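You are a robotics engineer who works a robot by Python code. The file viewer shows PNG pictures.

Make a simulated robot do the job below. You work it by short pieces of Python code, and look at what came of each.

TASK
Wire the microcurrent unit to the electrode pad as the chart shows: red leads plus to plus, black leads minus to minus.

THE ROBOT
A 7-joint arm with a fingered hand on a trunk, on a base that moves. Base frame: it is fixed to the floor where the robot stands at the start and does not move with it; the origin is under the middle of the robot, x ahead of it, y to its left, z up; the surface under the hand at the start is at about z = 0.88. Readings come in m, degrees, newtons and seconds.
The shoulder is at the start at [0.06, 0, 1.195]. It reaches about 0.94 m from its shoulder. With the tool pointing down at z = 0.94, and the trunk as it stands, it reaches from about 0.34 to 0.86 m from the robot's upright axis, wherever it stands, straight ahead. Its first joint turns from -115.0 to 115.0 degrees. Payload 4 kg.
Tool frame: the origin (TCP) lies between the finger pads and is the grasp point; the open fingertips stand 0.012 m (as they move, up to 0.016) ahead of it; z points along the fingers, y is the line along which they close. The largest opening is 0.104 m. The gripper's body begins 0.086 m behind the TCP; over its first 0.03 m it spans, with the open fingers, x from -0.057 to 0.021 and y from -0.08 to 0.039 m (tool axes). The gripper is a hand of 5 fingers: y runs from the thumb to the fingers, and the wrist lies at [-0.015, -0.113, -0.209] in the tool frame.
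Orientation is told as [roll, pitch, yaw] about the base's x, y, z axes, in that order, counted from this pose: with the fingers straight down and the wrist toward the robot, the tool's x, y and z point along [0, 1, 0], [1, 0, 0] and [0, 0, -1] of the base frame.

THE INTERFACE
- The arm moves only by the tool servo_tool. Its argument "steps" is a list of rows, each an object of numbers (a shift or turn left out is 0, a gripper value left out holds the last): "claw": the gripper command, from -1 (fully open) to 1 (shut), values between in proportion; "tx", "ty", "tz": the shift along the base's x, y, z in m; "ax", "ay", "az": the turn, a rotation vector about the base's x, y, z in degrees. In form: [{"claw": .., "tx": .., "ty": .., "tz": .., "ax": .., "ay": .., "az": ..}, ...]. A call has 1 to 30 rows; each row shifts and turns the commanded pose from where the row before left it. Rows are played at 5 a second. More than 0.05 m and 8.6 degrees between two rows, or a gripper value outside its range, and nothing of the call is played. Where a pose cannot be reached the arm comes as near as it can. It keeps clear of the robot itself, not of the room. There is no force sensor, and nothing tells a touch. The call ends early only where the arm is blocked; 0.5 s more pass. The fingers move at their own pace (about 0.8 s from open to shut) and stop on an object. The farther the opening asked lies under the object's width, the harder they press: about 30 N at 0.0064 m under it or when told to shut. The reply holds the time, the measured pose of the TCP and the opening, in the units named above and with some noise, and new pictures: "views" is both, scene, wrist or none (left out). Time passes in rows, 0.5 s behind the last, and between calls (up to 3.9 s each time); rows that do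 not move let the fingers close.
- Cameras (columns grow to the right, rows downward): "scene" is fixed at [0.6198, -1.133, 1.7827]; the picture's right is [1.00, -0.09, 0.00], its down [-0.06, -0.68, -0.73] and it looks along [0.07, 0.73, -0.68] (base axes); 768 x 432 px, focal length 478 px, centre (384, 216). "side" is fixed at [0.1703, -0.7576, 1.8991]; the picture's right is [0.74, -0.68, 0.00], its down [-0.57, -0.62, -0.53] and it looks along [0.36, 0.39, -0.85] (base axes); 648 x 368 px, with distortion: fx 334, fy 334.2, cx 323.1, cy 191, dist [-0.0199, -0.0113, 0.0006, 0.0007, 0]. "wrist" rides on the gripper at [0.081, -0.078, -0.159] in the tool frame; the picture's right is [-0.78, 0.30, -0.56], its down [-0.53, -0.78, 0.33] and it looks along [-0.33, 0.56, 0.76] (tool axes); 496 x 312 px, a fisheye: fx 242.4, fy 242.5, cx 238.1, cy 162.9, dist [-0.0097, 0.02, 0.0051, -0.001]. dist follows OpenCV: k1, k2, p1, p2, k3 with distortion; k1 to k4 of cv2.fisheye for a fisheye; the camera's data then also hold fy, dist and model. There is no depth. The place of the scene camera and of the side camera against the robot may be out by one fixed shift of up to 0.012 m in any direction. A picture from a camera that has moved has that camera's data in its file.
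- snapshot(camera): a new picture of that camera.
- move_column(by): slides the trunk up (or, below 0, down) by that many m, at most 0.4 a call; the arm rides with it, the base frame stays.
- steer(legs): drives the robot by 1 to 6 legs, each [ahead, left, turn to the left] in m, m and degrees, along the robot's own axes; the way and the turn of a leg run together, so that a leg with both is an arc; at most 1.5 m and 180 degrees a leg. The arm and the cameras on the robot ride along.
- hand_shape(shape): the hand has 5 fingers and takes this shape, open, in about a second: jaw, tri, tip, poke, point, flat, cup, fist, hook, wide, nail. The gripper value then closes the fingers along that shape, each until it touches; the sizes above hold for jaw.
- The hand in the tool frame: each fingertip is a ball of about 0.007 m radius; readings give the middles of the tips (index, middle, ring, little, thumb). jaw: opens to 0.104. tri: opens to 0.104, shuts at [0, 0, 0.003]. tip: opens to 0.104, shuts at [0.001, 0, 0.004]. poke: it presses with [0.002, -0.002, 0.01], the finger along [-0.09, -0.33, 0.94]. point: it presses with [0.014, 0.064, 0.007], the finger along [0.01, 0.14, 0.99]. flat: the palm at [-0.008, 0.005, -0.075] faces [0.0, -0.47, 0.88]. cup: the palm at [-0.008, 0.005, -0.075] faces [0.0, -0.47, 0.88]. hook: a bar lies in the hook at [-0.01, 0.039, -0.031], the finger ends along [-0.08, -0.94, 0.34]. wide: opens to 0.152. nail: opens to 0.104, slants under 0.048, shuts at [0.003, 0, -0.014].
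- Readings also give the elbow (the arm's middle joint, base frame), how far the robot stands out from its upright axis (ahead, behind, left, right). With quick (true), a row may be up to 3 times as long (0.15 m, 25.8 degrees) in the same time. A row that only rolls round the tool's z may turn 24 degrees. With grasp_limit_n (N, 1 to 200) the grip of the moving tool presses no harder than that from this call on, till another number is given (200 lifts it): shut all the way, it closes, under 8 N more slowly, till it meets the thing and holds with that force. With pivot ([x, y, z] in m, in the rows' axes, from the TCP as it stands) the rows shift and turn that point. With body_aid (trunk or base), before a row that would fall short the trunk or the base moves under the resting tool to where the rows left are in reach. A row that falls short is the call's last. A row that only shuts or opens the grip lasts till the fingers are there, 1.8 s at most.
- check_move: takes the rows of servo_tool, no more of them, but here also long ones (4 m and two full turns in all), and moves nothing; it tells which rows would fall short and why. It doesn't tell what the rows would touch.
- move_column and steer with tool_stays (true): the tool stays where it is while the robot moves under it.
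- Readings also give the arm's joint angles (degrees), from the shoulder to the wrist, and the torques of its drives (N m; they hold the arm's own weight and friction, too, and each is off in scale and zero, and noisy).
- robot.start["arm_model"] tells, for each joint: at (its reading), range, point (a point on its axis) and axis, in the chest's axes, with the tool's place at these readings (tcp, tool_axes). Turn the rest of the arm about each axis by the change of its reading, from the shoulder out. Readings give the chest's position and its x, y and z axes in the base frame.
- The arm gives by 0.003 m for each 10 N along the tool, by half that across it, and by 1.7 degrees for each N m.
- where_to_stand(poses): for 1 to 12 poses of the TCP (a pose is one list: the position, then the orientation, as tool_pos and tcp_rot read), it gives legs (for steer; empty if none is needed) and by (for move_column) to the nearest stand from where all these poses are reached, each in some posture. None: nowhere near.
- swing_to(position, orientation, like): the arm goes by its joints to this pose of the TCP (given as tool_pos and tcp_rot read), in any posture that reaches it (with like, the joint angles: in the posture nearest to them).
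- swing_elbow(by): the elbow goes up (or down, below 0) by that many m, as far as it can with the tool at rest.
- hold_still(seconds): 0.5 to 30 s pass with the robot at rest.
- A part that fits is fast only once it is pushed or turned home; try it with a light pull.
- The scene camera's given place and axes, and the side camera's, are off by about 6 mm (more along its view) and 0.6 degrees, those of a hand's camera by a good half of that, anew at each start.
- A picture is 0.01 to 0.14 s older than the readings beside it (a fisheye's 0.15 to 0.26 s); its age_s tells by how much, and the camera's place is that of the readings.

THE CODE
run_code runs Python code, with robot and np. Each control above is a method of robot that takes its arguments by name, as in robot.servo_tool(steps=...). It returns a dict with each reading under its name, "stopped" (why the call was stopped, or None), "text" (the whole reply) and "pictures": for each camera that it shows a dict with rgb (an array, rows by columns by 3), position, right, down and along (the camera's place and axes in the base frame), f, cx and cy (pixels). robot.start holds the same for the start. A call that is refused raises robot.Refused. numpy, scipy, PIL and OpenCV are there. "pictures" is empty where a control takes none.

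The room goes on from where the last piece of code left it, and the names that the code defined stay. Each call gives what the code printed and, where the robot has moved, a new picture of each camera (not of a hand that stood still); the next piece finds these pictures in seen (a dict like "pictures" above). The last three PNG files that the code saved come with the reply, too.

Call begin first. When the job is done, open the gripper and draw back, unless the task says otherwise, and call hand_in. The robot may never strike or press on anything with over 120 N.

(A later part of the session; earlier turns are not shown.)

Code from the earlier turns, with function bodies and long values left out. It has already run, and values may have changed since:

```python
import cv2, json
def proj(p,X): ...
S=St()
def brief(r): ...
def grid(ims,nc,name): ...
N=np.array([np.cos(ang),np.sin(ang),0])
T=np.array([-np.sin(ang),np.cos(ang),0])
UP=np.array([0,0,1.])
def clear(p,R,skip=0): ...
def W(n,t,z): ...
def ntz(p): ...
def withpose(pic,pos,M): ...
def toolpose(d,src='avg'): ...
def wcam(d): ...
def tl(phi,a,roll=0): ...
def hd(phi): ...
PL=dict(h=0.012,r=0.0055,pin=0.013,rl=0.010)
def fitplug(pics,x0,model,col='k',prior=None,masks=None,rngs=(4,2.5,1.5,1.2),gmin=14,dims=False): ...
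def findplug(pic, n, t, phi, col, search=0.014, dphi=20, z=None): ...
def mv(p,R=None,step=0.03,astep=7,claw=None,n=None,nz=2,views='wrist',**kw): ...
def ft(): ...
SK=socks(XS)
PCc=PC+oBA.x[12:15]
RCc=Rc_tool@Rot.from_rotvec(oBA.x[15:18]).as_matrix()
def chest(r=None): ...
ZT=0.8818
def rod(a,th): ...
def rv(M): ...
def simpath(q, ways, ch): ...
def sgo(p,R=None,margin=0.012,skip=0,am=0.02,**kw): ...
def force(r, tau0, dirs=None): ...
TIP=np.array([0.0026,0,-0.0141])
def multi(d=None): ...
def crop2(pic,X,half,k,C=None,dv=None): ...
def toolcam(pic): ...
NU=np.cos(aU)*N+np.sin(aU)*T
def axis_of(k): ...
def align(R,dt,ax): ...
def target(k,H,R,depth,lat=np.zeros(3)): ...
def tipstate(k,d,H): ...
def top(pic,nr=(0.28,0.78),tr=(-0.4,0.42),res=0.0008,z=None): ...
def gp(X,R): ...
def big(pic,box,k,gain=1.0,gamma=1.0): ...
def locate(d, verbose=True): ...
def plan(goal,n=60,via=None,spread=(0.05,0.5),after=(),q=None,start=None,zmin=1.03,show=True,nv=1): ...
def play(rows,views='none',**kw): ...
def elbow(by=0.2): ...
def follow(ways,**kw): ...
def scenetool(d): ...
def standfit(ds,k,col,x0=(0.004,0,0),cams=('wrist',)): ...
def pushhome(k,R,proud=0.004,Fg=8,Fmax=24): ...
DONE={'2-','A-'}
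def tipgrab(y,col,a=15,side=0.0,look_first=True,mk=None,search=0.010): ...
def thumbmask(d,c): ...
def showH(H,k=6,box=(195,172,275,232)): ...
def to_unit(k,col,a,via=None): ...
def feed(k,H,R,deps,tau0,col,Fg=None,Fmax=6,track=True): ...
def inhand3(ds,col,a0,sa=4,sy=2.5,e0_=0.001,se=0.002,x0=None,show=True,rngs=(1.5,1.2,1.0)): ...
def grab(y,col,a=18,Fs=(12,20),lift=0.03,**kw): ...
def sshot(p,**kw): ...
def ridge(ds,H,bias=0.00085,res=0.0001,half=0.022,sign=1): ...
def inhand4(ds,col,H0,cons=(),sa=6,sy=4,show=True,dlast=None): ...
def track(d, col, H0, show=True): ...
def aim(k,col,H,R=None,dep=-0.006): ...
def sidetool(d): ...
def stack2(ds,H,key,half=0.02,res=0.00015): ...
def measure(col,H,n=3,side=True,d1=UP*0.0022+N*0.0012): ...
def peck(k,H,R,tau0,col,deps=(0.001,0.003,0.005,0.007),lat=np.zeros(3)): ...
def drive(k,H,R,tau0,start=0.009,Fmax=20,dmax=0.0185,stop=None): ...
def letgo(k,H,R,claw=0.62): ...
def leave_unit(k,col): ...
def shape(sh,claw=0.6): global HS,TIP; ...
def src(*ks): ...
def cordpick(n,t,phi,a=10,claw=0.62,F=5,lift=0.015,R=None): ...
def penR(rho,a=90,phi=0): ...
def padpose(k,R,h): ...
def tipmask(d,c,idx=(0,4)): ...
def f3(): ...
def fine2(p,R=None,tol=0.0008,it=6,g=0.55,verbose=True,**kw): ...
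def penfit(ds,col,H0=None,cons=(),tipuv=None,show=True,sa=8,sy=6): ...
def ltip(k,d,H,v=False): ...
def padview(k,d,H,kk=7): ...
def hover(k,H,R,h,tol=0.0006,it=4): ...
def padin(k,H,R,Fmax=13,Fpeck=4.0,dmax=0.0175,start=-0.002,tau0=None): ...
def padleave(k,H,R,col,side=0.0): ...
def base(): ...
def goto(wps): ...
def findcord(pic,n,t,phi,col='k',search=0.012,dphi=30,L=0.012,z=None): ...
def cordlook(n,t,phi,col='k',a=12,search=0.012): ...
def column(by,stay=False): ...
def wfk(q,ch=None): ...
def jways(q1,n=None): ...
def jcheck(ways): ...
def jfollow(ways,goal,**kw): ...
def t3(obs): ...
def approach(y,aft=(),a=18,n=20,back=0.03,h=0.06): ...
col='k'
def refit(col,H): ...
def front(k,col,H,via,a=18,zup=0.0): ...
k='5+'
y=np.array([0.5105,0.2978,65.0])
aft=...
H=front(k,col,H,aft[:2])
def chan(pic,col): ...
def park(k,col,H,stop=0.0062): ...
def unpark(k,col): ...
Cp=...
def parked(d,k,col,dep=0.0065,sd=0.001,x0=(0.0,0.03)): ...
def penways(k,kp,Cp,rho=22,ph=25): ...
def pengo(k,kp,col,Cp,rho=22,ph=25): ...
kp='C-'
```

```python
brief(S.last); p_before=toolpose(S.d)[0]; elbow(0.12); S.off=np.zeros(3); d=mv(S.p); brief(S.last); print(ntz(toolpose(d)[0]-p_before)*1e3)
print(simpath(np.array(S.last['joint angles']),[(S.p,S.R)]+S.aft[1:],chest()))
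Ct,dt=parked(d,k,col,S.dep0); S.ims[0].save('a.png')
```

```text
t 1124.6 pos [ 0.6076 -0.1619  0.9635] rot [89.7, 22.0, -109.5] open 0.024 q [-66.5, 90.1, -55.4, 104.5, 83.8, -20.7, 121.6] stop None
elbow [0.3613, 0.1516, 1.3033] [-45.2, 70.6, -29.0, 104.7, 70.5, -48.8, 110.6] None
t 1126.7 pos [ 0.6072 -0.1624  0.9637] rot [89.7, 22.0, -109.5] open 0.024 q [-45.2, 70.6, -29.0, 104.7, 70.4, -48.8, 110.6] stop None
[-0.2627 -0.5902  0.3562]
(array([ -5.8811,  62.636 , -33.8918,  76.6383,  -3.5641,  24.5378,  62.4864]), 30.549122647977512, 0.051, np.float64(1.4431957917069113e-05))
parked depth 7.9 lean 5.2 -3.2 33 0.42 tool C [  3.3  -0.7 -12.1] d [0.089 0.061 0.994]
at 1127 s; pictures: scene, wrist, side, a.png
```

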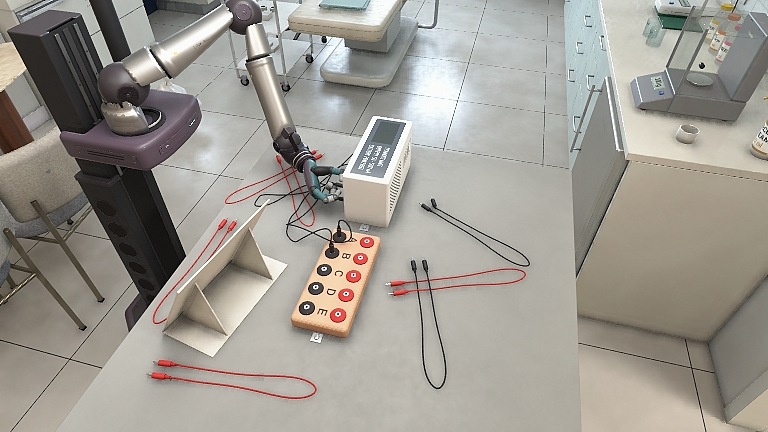

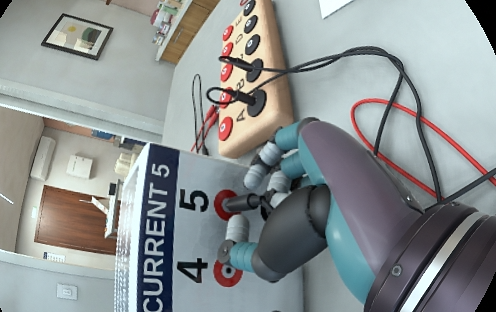

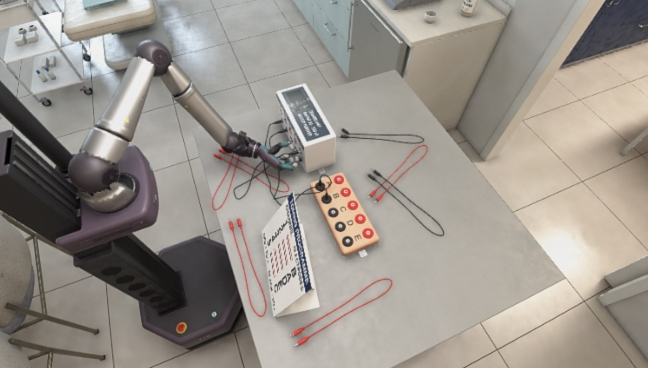

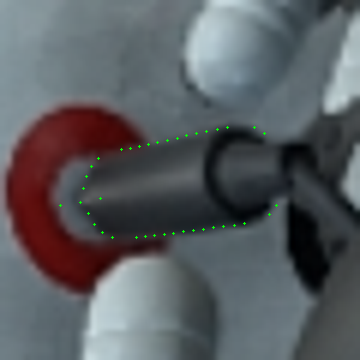

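```python
PV=(200,165,290,245)
def pull(k):
    ims=[]; tau0=np.array(S.last['joint torques']); p_in=toolpose(S.d)[0]
    play([dict(claw=1)],grasp_limit_n=5); d=mv(S.p,nz=0); print(f3()); ims.append(big(d['wrist'],PV,4,1.15,0.8))
    if S.last['opening']<0.004: grid(ims,1,'a.png'); raise RuntimeError('poor pinch')
    for F in (12,20): play([dict(claw=1.0)]*2,grasp_limit_n=F)
    d=mv(S.p,nz=0); print(f3(),ntz(force(S.last,tau0)).round(1)); ims.append(big(d['wrist'],PV,4,1.15,0.8))
    d=mv(S.p-NU*0.016,step=0.004,nz=1); print(f3(),ntz(force(S.last,tau0)).round(1),(ntz(toolpose(d)[0]-p_in)*1e3).round(1)); ims.append(big(d['wrist'],PV,4,1.15,0.8)); S.ims=ims; grid(ims,3,'a.png')
    f=np.array(S.last['fingertips'])
    if np.linalg.norm(f[0]-f[4])<0.0188: raise RuntimeError('pinch narrow')
def carry(col):
    mv(S.p-NU*0.024,step=0.012,nz=0,views='none')
    for w in S.aft[2:4]: sgo(*w,margin=0.003,step=0.02,astep=6)
    d=mv(S.p); print(f3()); H=penfit([d],col); grid(S.ims+[showH(H,4,PV)],4,'a.png'); brief(S.last); return H
pull(k); H=carry(col)
```

```text
open 6.7 idx [  3.   10.3 -13. ] mid [ -7.6  -3.1 -56.1] thb [  1.8 -12.7 -14.6]
open 5.4 idx [  2.4  10.  -12.8] mid [ -8.   -2.6 -58.3] thb [  3.4 -11.8 -15.4] [ 0.6 -3.5 -1.4]
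open 5.2 idx [  3.   10.1 -12.1] mid [ -7.2  -3.  -59.4] thb [  3.4 -11.8 -15.4] [ 2.2 -1.2 -0.8] [-15.2  -0.9   1.7]
open 5.1 idx [  3.4   8.9 -12.6] mid [ -7.2  -3.  -59.4] thb [  3.4 -11.8 -15.4]
pen C [  4.8  -1.2 -12.7] a 86.6 yaw -3.0 sc 1.004 n 25 rms 0.24 tip [ 6.4 -2.7 14. ] [-1.1 -0.4 -0.4 -0.5  0.2  0.2]
t 1139.0 pos [ 0.5321 -0.404   1.007 ] rot [0.1, 0.0, -84.4] open 0.0051 q [-6.7, 52.1, -34.9, 80.9, -4.9, 29.1, 58.2] stop None
at 1139 s; pictures: scene, wrist, side, a.png
```

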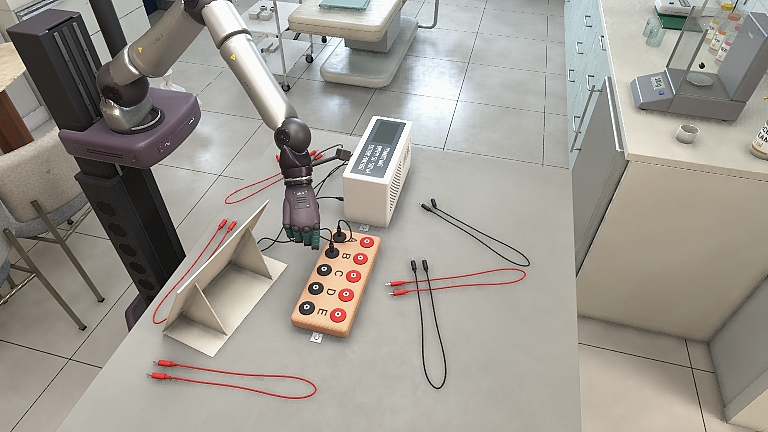

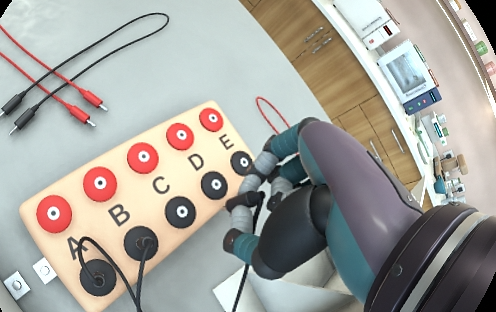

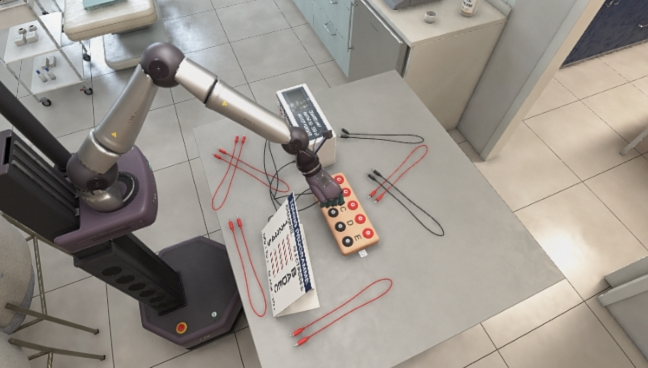

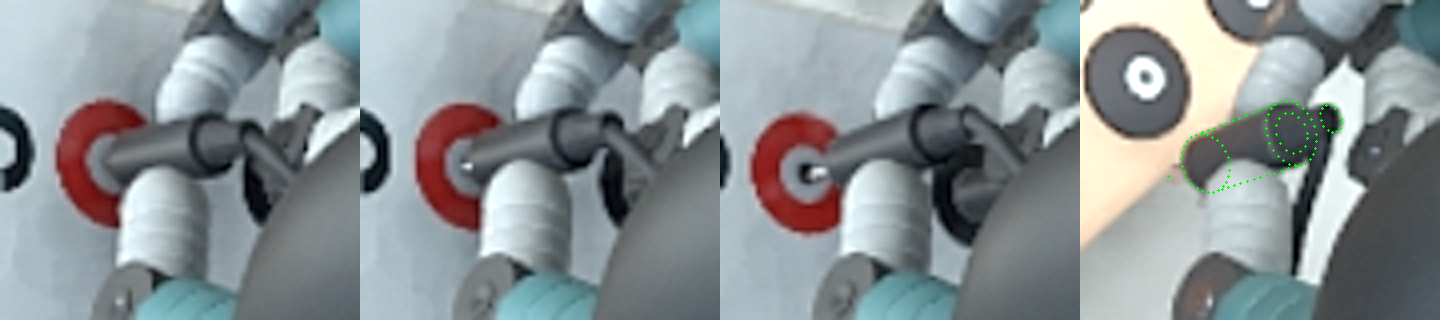

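```python
k=kp; R=align(S.R,H['d'],-UP); print(clear(target(k,H,R,0.014),R)); S.off=np.zeros(3)
sgo(target(k,H,R,-0.035),R,margin=0.003); d=hover(k,H,R,0.020,it=2)
grid([padview(k,d,H,10),showH(dict(H,cam=toolcam(d['wrist'])),10,(200,185,265,235))],2,'a.png'); print(f3())
```

```text
{'table': 0.047, 'unit': 0.075, 'pad': 0.006, 'chart': 0.053, 'chartback': 0.07}
hover err [-6.5  3.1 -2.3] [-3.4  0.8 -0.7]
open 4.6 idx [  3.4   8.9 -12.6] mid [ -7.2  -3.  -59.4] thb [  3.4 -11.8 -15.4]
at 1142 s; pictures: scene, wrist, side, a.png
```

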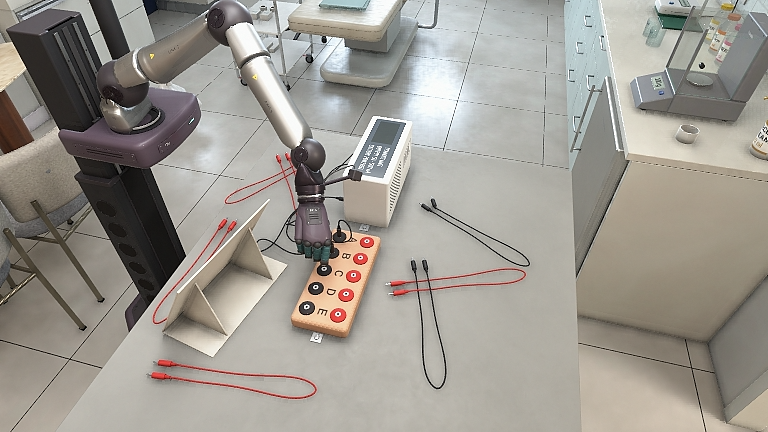

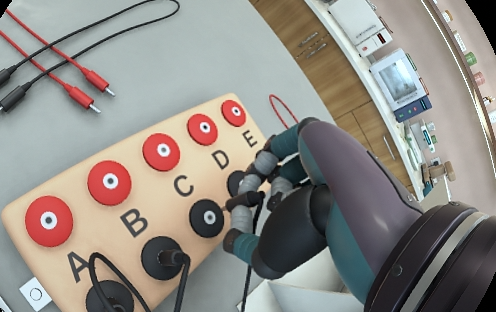

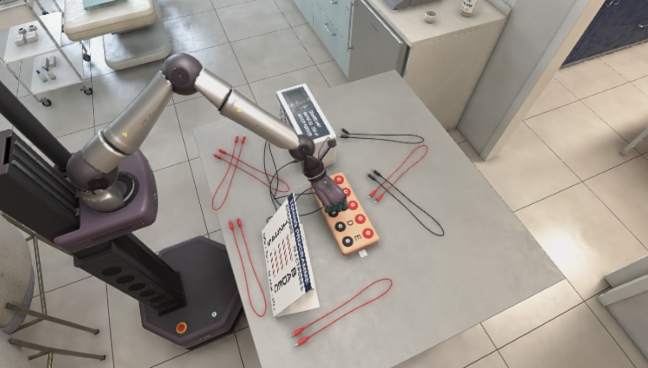

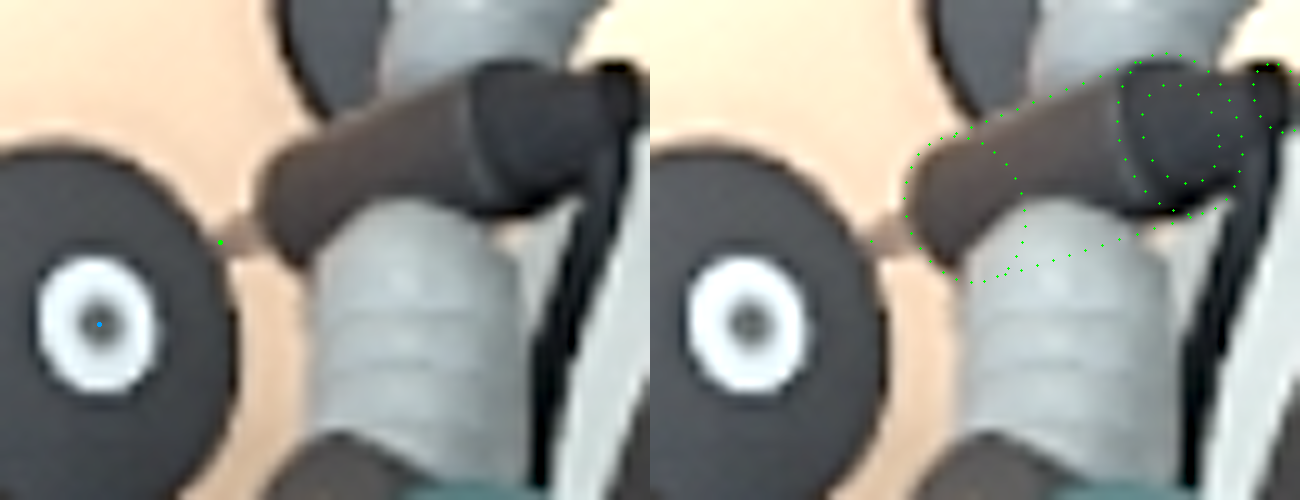

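```python
d=hover(k,H,R,0.005,it=5); i0=padview(k,d,H,5); d=padin(k,H,R,Fmax=12.5); i0.save('b.png')
```

```text
hover err [-1.8  2.2 -0.5] [-0.5  0.3  0.7]
dep -2 z -2.4 lat [ 0.4 -0. ] F [-0.7  0.8  0.5] open 0.0046
dep 0 z 1.1 lat [-0.3 -0.6] F [ 0.8 -0.3 -1.6] open 0.0046
dep 2 z 1.2 lat [-0.3 -0.4] F [-0.8  0.8  1. ] open 0.0046
dep 4 z 4.0 lat [-0.1 -0.5] F [ 0.8 -0.1  0.8] open 0.0045
dep 6 z 4.9 lat [ 0.2 -0. ] F [-0.1  0.   2.5] open 0.0042
dep 8 z 7.1 lat [-0.5 -0.2] F [ 0.6 -0.1  2.3] open 0.0043
dep 10 z 8.1 lat [-0.2 -0.2] F [-0.3  0.2  4.3] open 0.0046
dep 12 z 8.7 lat [-0.  -0.2] F [-1.1  0.4  6.6] open 0.0047
dep 14 z 10.1 lat [ 0.3 -0.2] F [-1.3  1.   8.9] open 0.005
dep 16 z 12.5 lat [ 0.3 -0.2] F [-1.8  0.3  7. ] open 0.0052
dep 18 z 14.0 lat [ 0.3 -0.1] F [-1.4 -1.3  7. ] open 0.0052
dep 20 z 14.8 lat [ 0.3 -0.1] F [-1.9 -0.1  9.3] open 0.0052
dep 22 z 14.9 lat [ 0.3 -0.2] F [-2.  -0.8 12.7] open 0.0057
at 1152 s; pictures: scene, wrist, side, a.png, b.png
```

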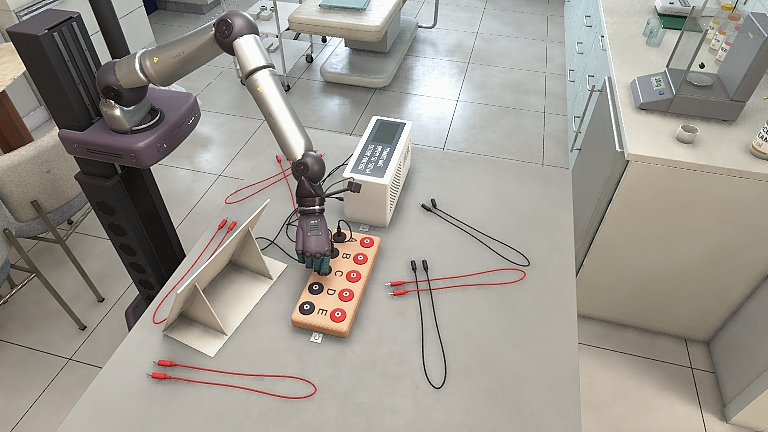

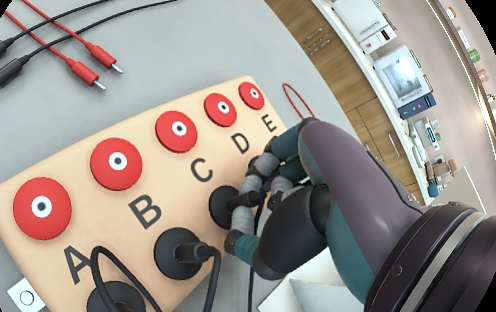

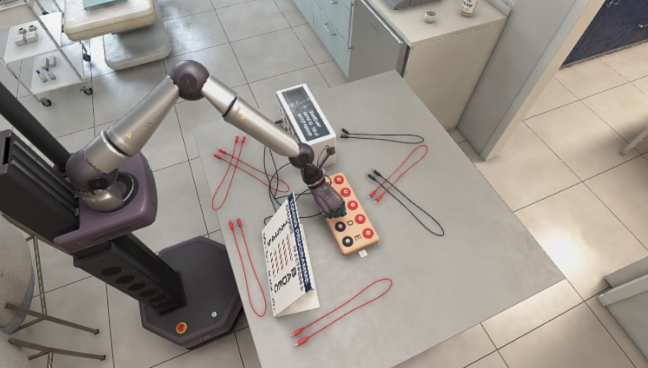

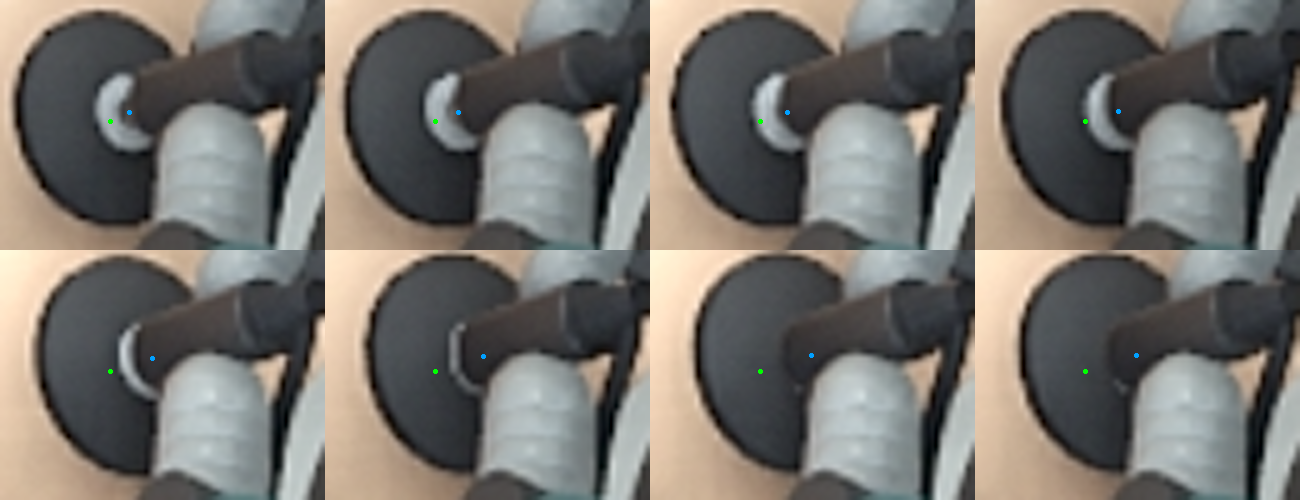

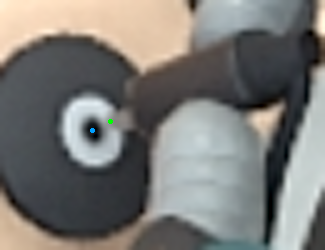

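```python
d=padleave(k,H,R,col); i0=crop2(wcam(d),SK[k]+UP*0.015,60,4)
sgo(S.p+UP*0.12-N*0.02); HOME=(W(0.40,0.10,1.19),tl(55,15)); ways=plan(HOME,n=8,zmin=1.15,show=False); follow(ways); d=mv(S.p); i1=top(wcam(d),(0.28,0.76),(-0.3,0.4),0.001)
def to_end(n=0.85): goto([(-0.08,0.05,0),(-0.08,0.82,-90)]); goto([(n,0.82,-90)]); goto([(n,0.71,-90)])
to_end(0.88); d=mv(S.p); brief(S.last); grid([i0,i1],2,'a.png')
```

```text
t 1161.7 pos [ 0.4137 -0.042   1.1912] rot [14.8, -0.2, -54.3] open 0.0237 q [-54.8, -18.0, -28.8, 129.2, -50.3, 45.6, 94.8] stop None
steer None [ -0.071   0.819 -90.   ]
steer None [  0.882   0.814 -90.2  ]
steer None [  0.879   0.714 -90.2  ]
t 1179.7 pos [ 0.9906 -0.0221  1.1916] rot [14.9, 0.1, -144.7] open 0.0237 q [-54.8, -18.0, -28.9, 129.1, -50.1, 45.6, 94.6] stop None
at 1180 s; pictures: scene, wrist, side, a.png
```

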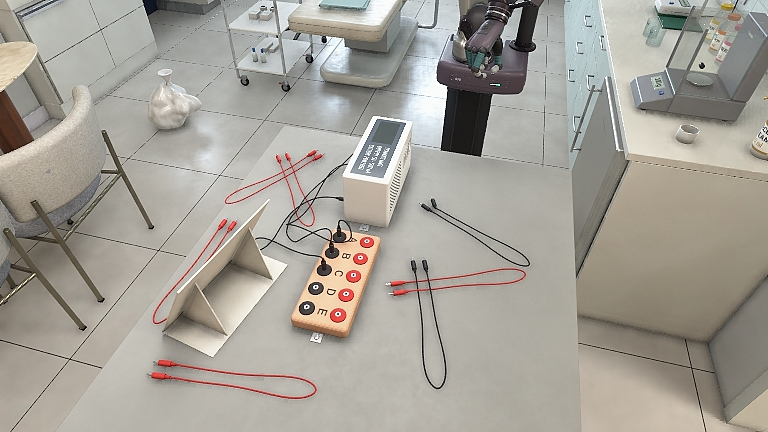

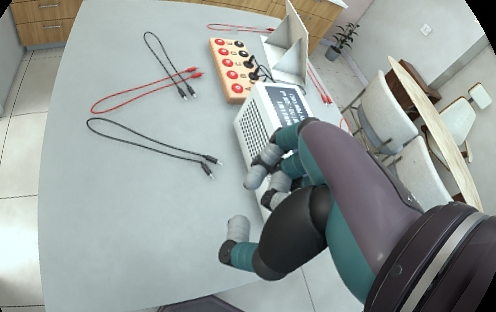

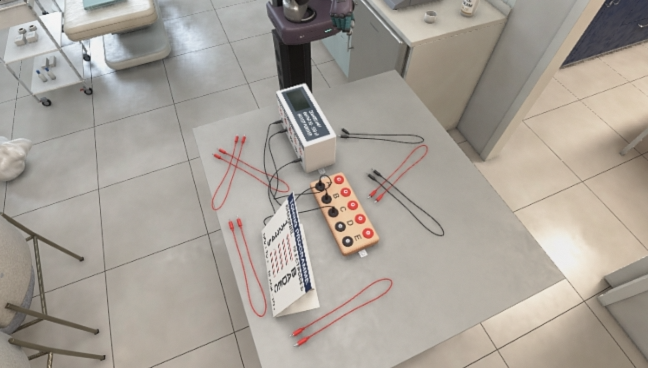

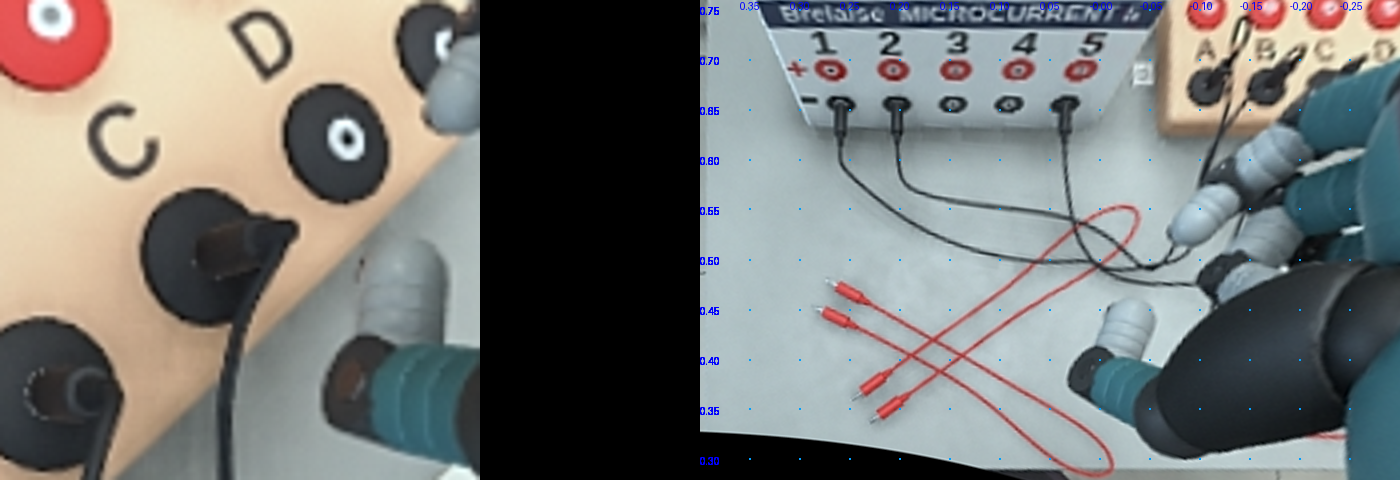

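```python
y,sc=cordlook(1.092,0.008,-30,a=18,search=0.015)
if sc>40:
    d=cordpick(y[0],y[1],y[2],18); grid([S.im0]+S.ims,4,'a.png'); R=S.R
    sgo(*gp(W(1.03,0.04,1.0),R),step=0.025); sgo(*gp(W(0.94,0.10,1.08),R),step=0.025); column(0.2); sgo(*gp(W(0.93,0.18,1.33),tl(-35,22)),step=0.025); d=mv(S.p); brief(S.last); print(ft())
else: S.im0.save('a.png')
```

```text
t 1183.1 pos [ 1.0111 -0.3314  0.9221] rot [17.8, 0.0, -139.4] open 0.0237 q [-33.2, 59.3, -20.8, 81.9, -35.2, 7.5, 97.4] stop None
cord [  1.0955   0.0141 -30.    ] 89
down z/F 2.9/-0.3 2.1/-0.0 0.6/1.0 0.6/0.6 0.2/2.8 err [-2.2  0.4  0.2]
open 0.0001 idx [0.0053, 0.0037, -0.0156] thb [0.0032, -0.0119, -0.0161]
open 0.0001 idx [0.0044, 0.0023, -0.0134] thb [0.0027, -0.0096, -0.0151]
Traceback (most recent call last):
  File "code161", line 4, in <module>
    sgo(*gp(W(1.03,0.04,1.0),R),step=0.025); sgo(*gp(W(0.94,0.10,1.08),R),step=0.025); column(0.2); sgo(*gp(W(0.93,0.18,1.33),tl(-35,22)),step=0.025); d=mv(S.p); brief(S.last); print(ft())
    ~~~^^^^^^^^^^^^^^^^^^^^^^^^^^^^^^^^^^^^
  File "code28", line 9, in sgo
    if min(c.values())<margin: raise RuntimeError('too near %s'%c)
                               ^^^^^^^^^^^^^^^^^^^^^^^^^^^^^^^^^^^
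RuntimeError: too near {'table': 0.011, 'unit': 0.196, 'pad': 0.253, 'chart': 0.478, 'chartback': 0.502}
at 1194 s; pictures: scene, wrist, side, a.png
```

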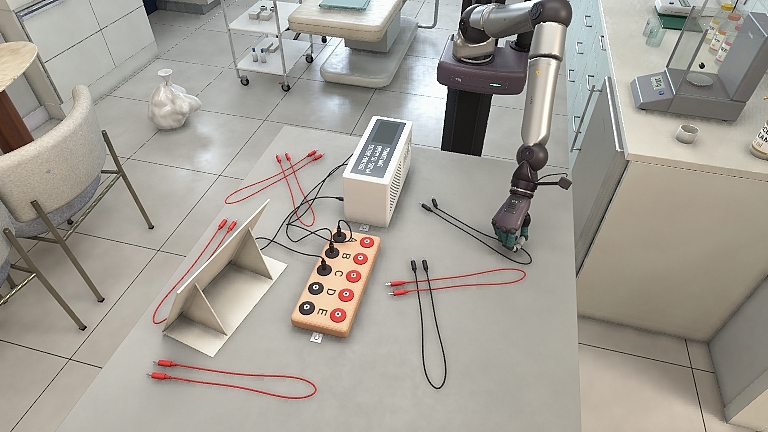

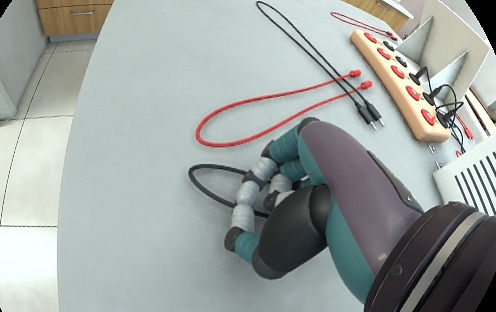

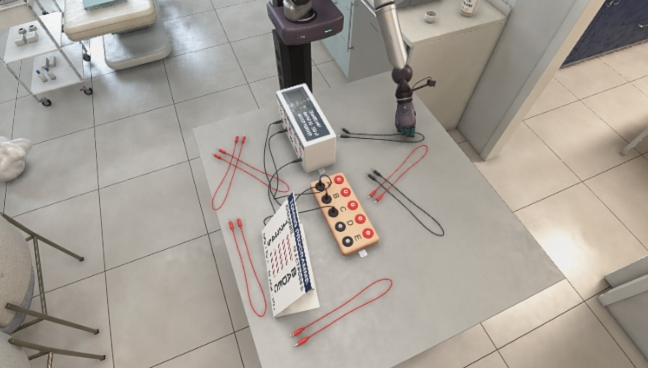

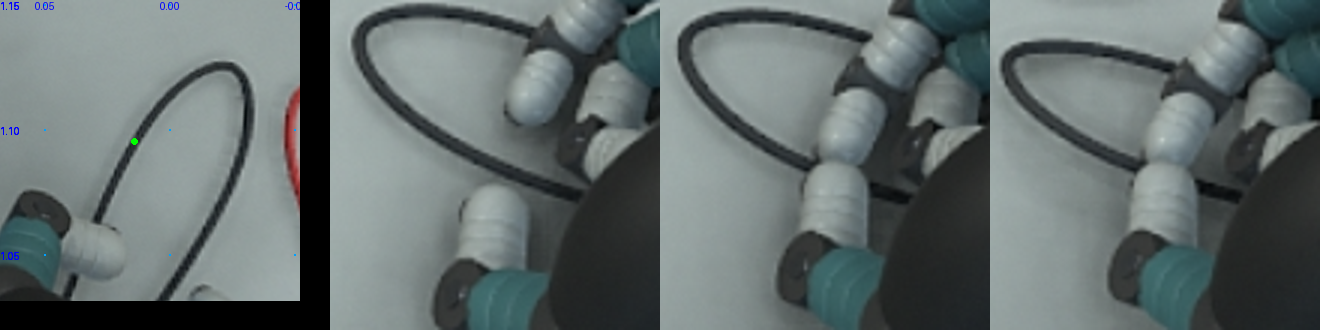

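```python
R=S.R
sgo(*gp(W(1.03,0.04,1.0),R),step=0.025,margin=0.004); sgo(*gp(W(0.94,0.10,1.08),R),step=0.025); column(0.2); sgo(*gp(W(0.93,0.18,1.33),tl(-35,22)),step=0.025); d=mv(S.p); brief(S.last); print(ft())
```

```text
column [1.0651, 0.3811, 1.3923] [0.1 1.7 1.2]
t 1203.3 pos [ 0.9379 -0.1417  1.3164] rot [21.8, 0.1, -144.5] open 0.0001 q [-24.9, 12.1, -18.7, 119.6, -42.1, 10.8, 89.2] stop None
open 0.0001 idx [0.0044, 0.0023, -0.0134] thb [0.0017, -0.0098, -0.0151]
at 1203 s; pictures: scene, wrist, side
```

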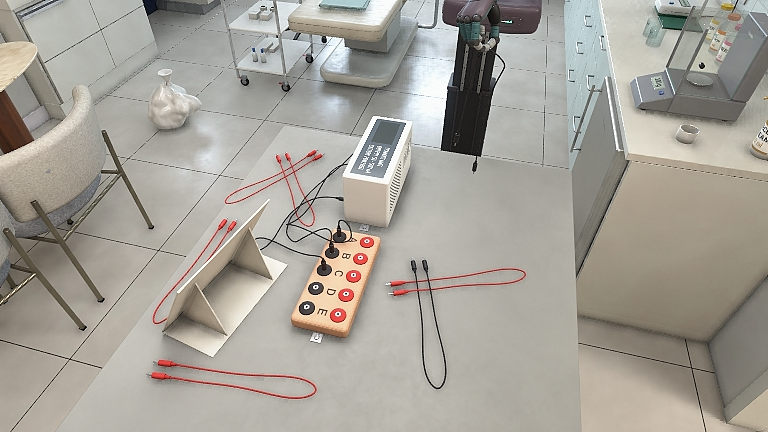

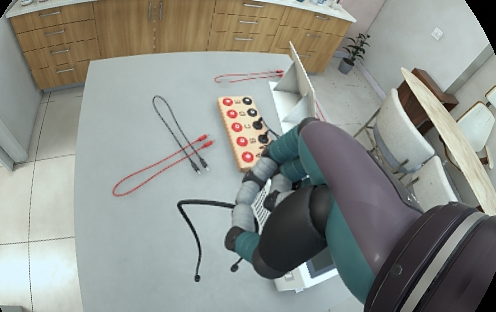

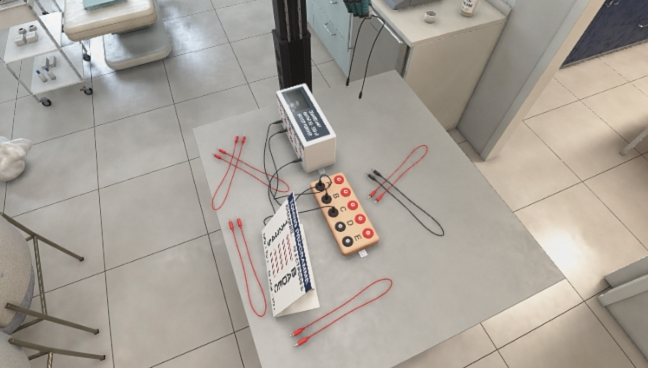

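```python
def to_front(t=0.05):
    n=base()[0]; goto([(n,0.96,-90),(-0.09,0.96,0)]); goto([(-0.08,t+0.02,0)]); goto([(-0.005,t,0)])
to_front(0.10); print(ft(),ntz(S.p))
R=tl(25,22); sgo(*gp(W(0.52,0.31,1.285),R),step=0.02,astep=5); robot.hold_still(seconds=2); d=mv(S.p); multi(); brief(S.last)
X=W(0.52,0.31,0.97); grid([crop2(d['scene'],X,50,5),crop2(d['side'],X,50,5)],2,'a.png'); print(proj(d['scene'],X),proj(d['side'],X))
```

```text
steer None [-0.116  0.975 -2.5  ]
steer None [-0.083  0.14  -1.   ]
steer None [-0.002  0.102  0.2  ]
open 0.0001 idx [0.0044, 0.0023, -0.0134] thb [0.0029, -0.0098, -0.0146] [0.5316 0.1586 1.3161]
t 1229.8 pos [0.5958 0.1225 1.2731] rot [21.9, 0.0, -84.3] open 0.0001 q [-59.8, 32.0, -26.5, 102.8, -40.5, 45.0, 139.3] stop None
[[338.2209 126.3868]] [[247.9498 110.2334]]
at 1230 s; pictures: scene, wrist, side, a.png
```

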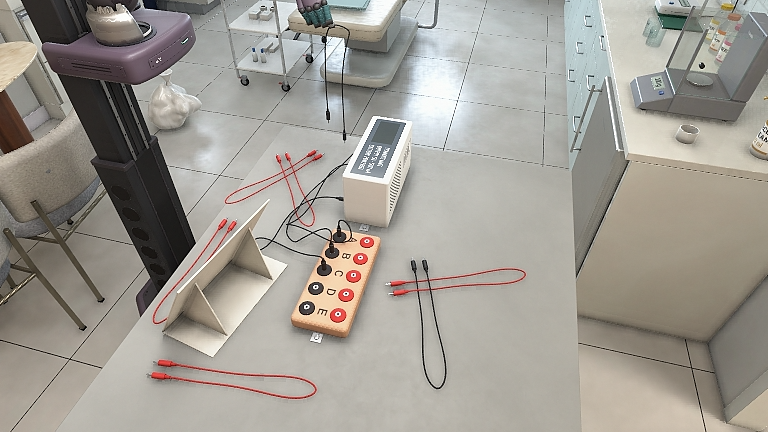

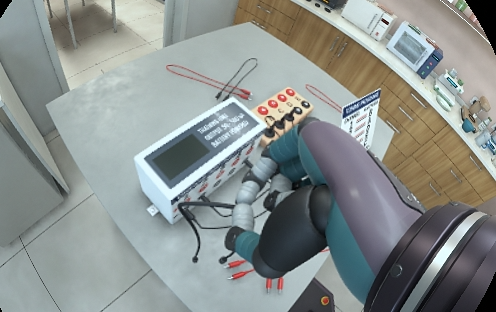

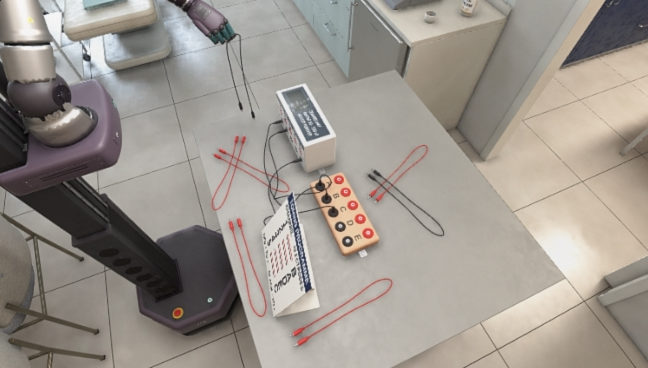

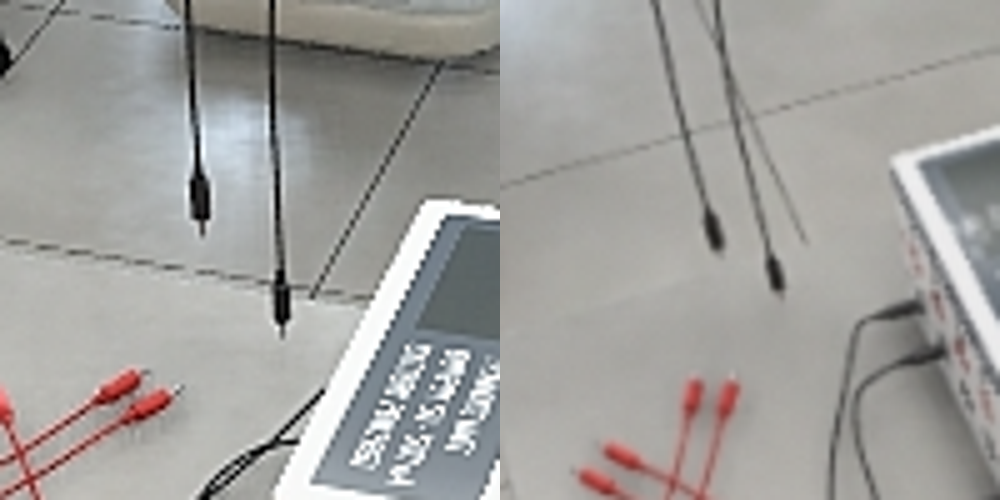

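```python
a1=t3([(d['scene'],(327.5,114.9)),(d['side'],(240.3,106.1))]); a2=t3([(d['scene'],(343.7,136.1)),(d['side'],(252.5,114.3))]); print(a1,a2)
Xp=S.p+S.R@TIP; offL=W(*a2[0])-Xp; print(ntz(offL))
dv=hd(66); P0=W(0.565,0.378,ZT+0.027)-offL
pts=[P0+dv*0.008+UP*0.012,P0-dv*0.05-UP*0.03,P0-dv*0.12-UP*0.085,P0-dv*0.21-UP*0.18]
for X in pts: sgo(*gp(X,R),step=0.012,astep=5)
d=mv(S.p); multi(); X=W(0.52,0.28,0.9); grid([crop2(d['scene'],X,50,5),top(wcam(d),(0.35,0.68),(0.1,0.42),0.00066)],2,'a.png'); print(ntz(S.p+S.R@TIP))
```

```text
(array([0.494, 0.294, 1.015]), [np.float64(0.2), np.float64(0.1)]) (array([0.534, 0.32 , 0.932]), [np.float64(0.5), np.float64(0.4)])
[ 0.014  0.01  -0.353]
[0.4656 0.1762 1.0818]
at 1240 s; pictures: scene, wrist, side, a.png
```

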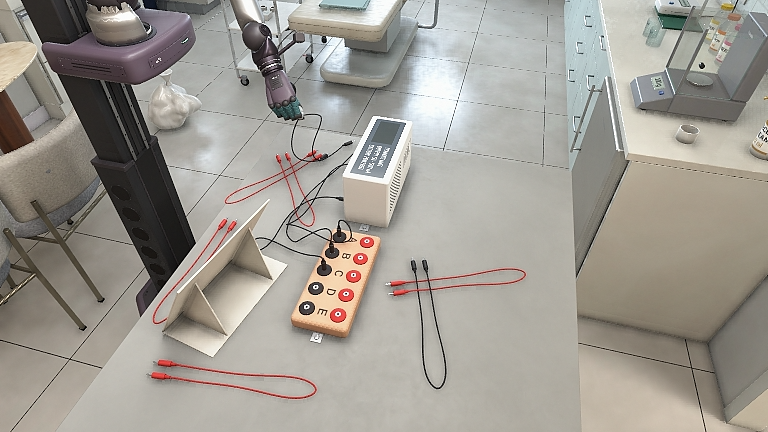

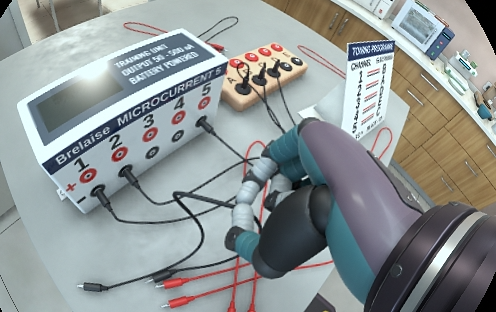

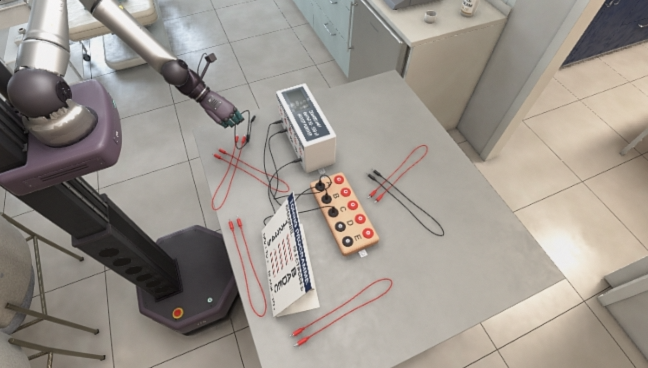

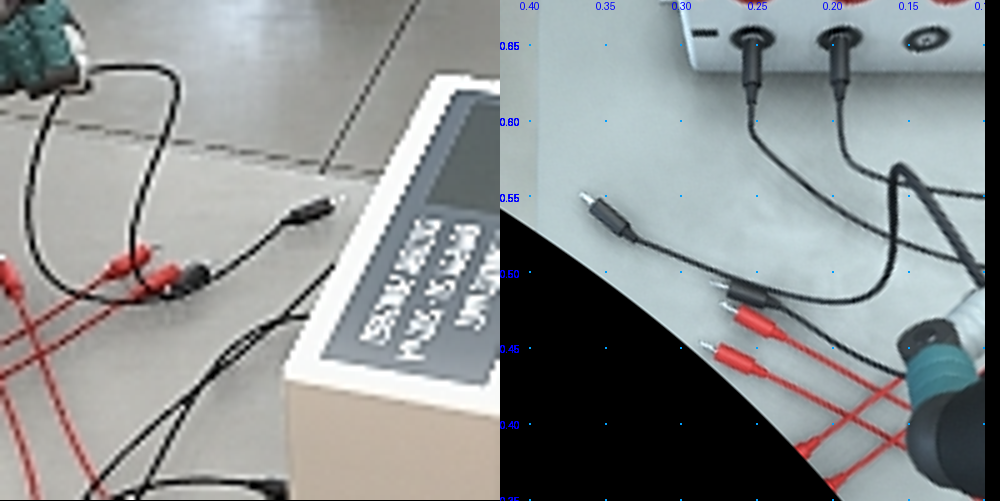

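```python
P0=W(0.575,0.375,ZT+0.027)-offL; dv=hd(90)
sgo(*gp(W(0.51,0.28,1.2),R),step=0.02); sgo(*gp(P0+dv*0.005+UP*0.025,R),step=0.015); robot.hold_still(seconds=4)
for X in [P0+dv*0.006+UP*0.008,P0-dv*0.04-UP*0.03,P0-dv*0.10-UP*0.085,P0-dv*0.19-UP*0.17-N*0.02]: sgo(*gp(X,R),step=0.012,astep=5)
d=mv(S.p); multi(); X=W(0.52,0.28,0.9); grid([crop2(d['scene'],X,50,5),top(wcam(d),(0.35,0.68),(0.1,0.42),0.00066)],2,'a.png'); print(ntz(S.p+S.R@TIP))
```

```text
[0.541  0.175  1.0918]
at 1258 s; pictures: scene, wrist, side, a.png
```

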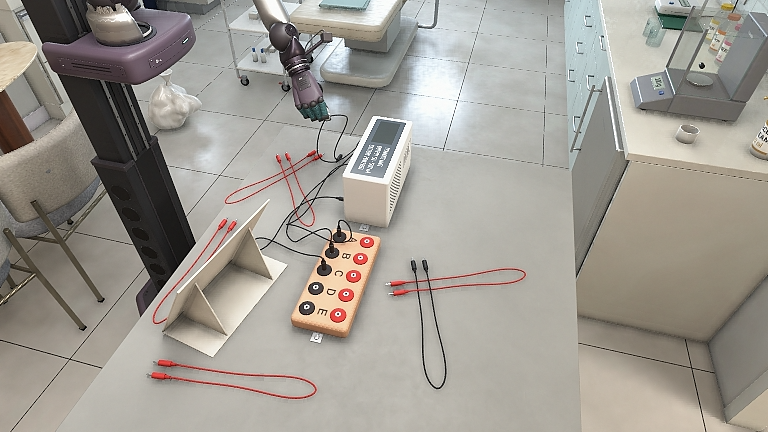

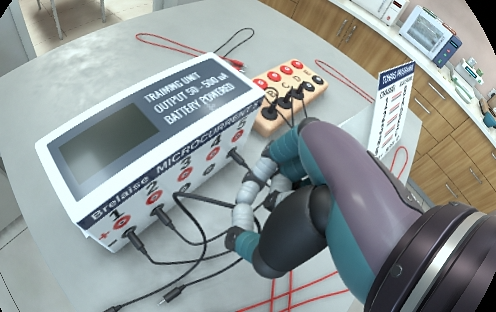

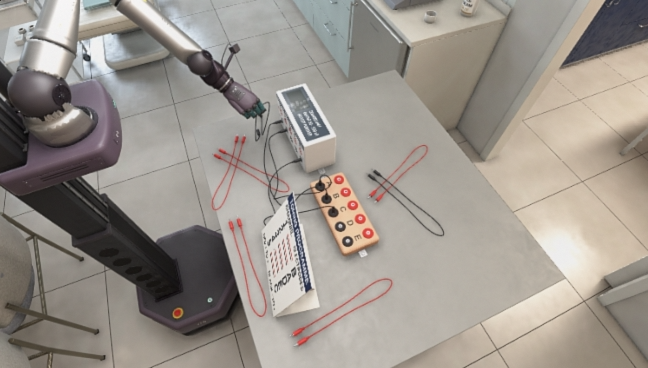

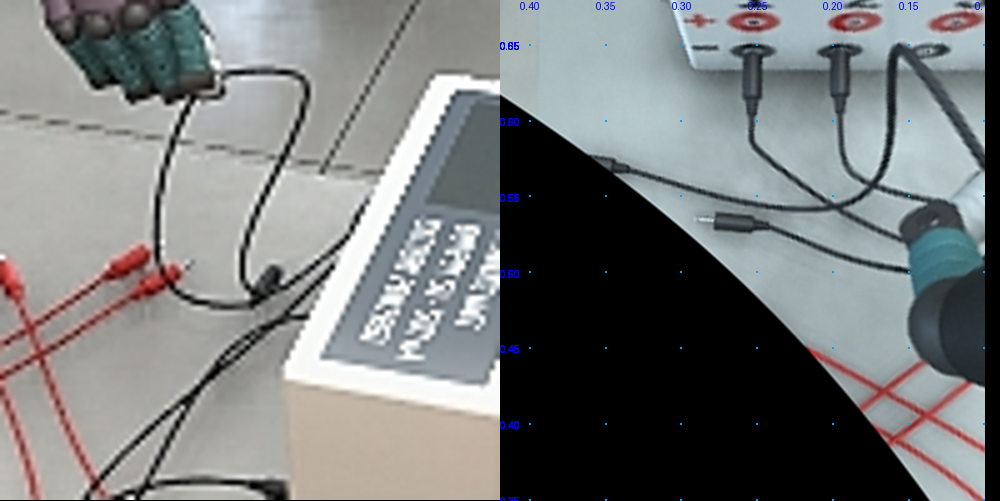

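```python
R=tl(40,18); sgo(*gp(W(0.49,0.09,1.0),R),step=0.015); column(-0.2,stay=True); sgo(*gp(W(0.44,0.03,0.905),R),step=0.012,margin=0.005)
play([dict(claw=0.58)],grasp_limit_n=200); mv(S.p+UP*0.06,nz=0,views='none'); elbow(0.1)
k='3-'; col='k'; y=np.array([0.572,0.352,80.0])
aft=[gp(W(0.53,0.28,0.99),tl(60,18)),gp(W(0.52,0.17,1.0),tl(10,18)),gp(SK[k]-N*0.062,tl(0,18)),gp(SK[k]-N*0.015,tl(0,18))]
approach(y,aft,back=0.05,h=0.07); d=mv(S.p); top(wcam(d),(0.42,0.66),(0.16,0.42),0.0005).save('a.png')
y,sc,nn,e=findplug(wcam(d),*y,'k',search=0.02,dphi=30); print(y,sc,nn,e)
```

```text
column [0.0305, 0.0969, 1.192] [ 1.  -0.6  0.6]
elbow [0.3275, 0.181, 1.42] [-42.3, 49.0, -53.4, 136.1, -26.0, -28.5, 96.0] None
{'table': 0.003, 'unit': 0.037, 'pad': 0.333, 'chart': 0.416, 'chartback': 0.452}
  40 [-45.  68. -42.  84.  -3.  38. 124.] margin 18 clear 0.064 err 0.0000 elbow 0.13 L 1.9
  39 [-45.  67. -42.  84.  -4.  38. 124.] margin 19 clear 0.064 err 0.0000 elbow 0.13 L 2.0
  39 [-46.  68. -44.  84.  -1.  38. 122.] margin 18 clear 0.064 err 0.0001 elbow 0.13 L 2.0
t 1273.7 pos [0.6343 0.1025 0.9434] rot [17.9, 0.1, -29.5] open 0.0221 q [-47.0, 49.5, -33.0, 107.4, -42.1, -16.2, 94.5] stop None
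[ 0.5718  0.3568 81.0291] 0.87 36 0.21
at 1275 s; pictures: scene, wrist, side, a.png
```

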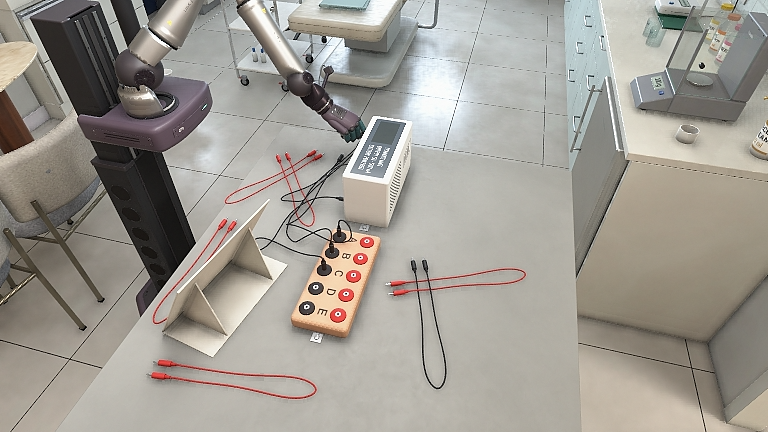

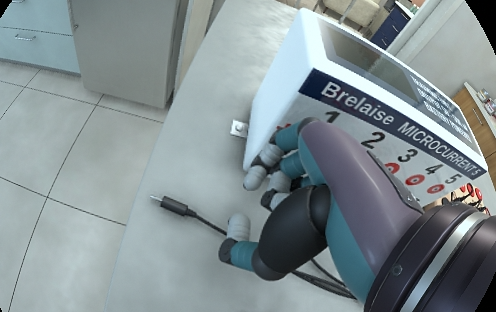

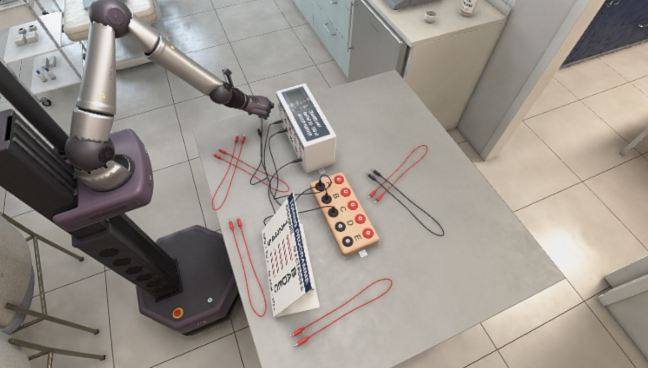

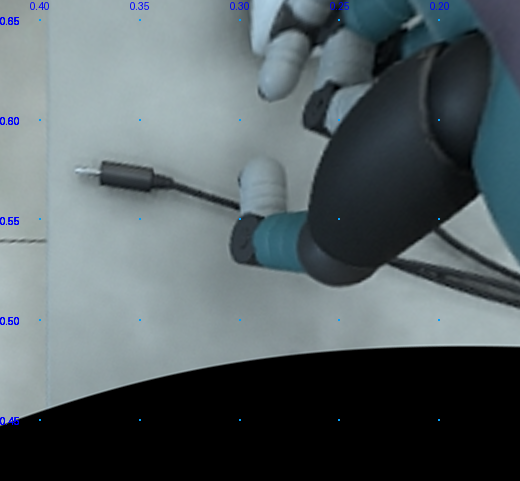

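```python
def front(k,col,H,via,a=18,zup=0.0,roll=0):
    for w in via: sgo(*w,margin=0.003,step=0.025)
    R=align(rod(NU,np.radians(roll))@tl(0,a),H['d'],NU); sgo(target(k,H,R,-0.062,UP*zup),R,margin=0.003,step=0.02); d=mv(S.p,nz=1)
    H1=track(d,col,H)
    if H1['n']<18 or H1['e']>0.7: H1=inhand3([d],col,np.degrees(np.arctan2(H['d'][2],H['d'][0])),sa=6)
    H=measure(col,H1); H=refit(col,H); grid(S.ims,3,'b.png'); print(f3()); brief(S.last); return H
d,H=grab(y,col); S.off=np.zeros(3); H=front(k,col,H,aft[:2],zup=0.035,roll=10)
```

```text
plug [ 0.5726  0.3563 81.0256] 0.83 36 0.31
down z/F 2.5/-0.6 2.2/0.2 0.4/0.7 0.7/1.8 err [ 0.1 -0.   0.7]
open 0.0076 idx [0.0026, 0.0101, -0.0138] thb [0.003, -0.0137, -0.0159] z -0.3
open 0.0052 idx [0.0044, 0.009, -0.0128] thb [0.0026, -0.0139, -0.0149]
inhand s 1.1 y 0.4 e 1.5 a 15.1 yaw -3.5 n 27 rms 0.30 tip [29.9 -3.9 -5.1] open 0.0052
  track dC [0.4 0.2 0.1] da -0.3 dyaw 1.0 n 25 rms 0.36 dtip [ 0.5  0.7 -0.1]
  track dC [ 0.2 -0.3  0.3] da -0.3 dyaw 0.4 n 25 rms 0.35 dtip [ 0.3 -0.1  0.2]
  ridge [(np.float64(-0.5), 100), (np.float64(-1.4), 121)]
fused C [  4.9  -2.4 -11.8] e 2.2 a 16.6 yaw 0.2 sc 1.004 n 25 rms 0.33 tip [30.5 -2.3 -4.1] [ 0.4  0.4  0.5  0.1  0.7 -0.6  1. ]
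  ridge [(np.float64(0.3), 109), (np.float64(-0.3), 129)]
fused C [  5.   -2.5 -12. ] e 1.9 a 17.3 yaw 0.6 sc 1.004 n 25 rms 0.34 tip [30.6 -2.2 -4. ] [ 0.3  0.2  0.1  0.1  0.7 -0.5  0.8]
open 4.8 idx [  4.5   7.6 -12.5] mid [ -8.7  -2.  -57.6] thb [  3.6 -13.2 -16. ]
t 1296.7 pos [ 0.5657 -0.0375  0.9468] rot [14.2, 9.9, -113.0] open 0.0048 q [-46.7, 52.0, -40.6, 100.1, 1.4, 35.5, 117.7] stop None
at 1297 s; pictures: scene, wrist, side, a.png, b.png
```

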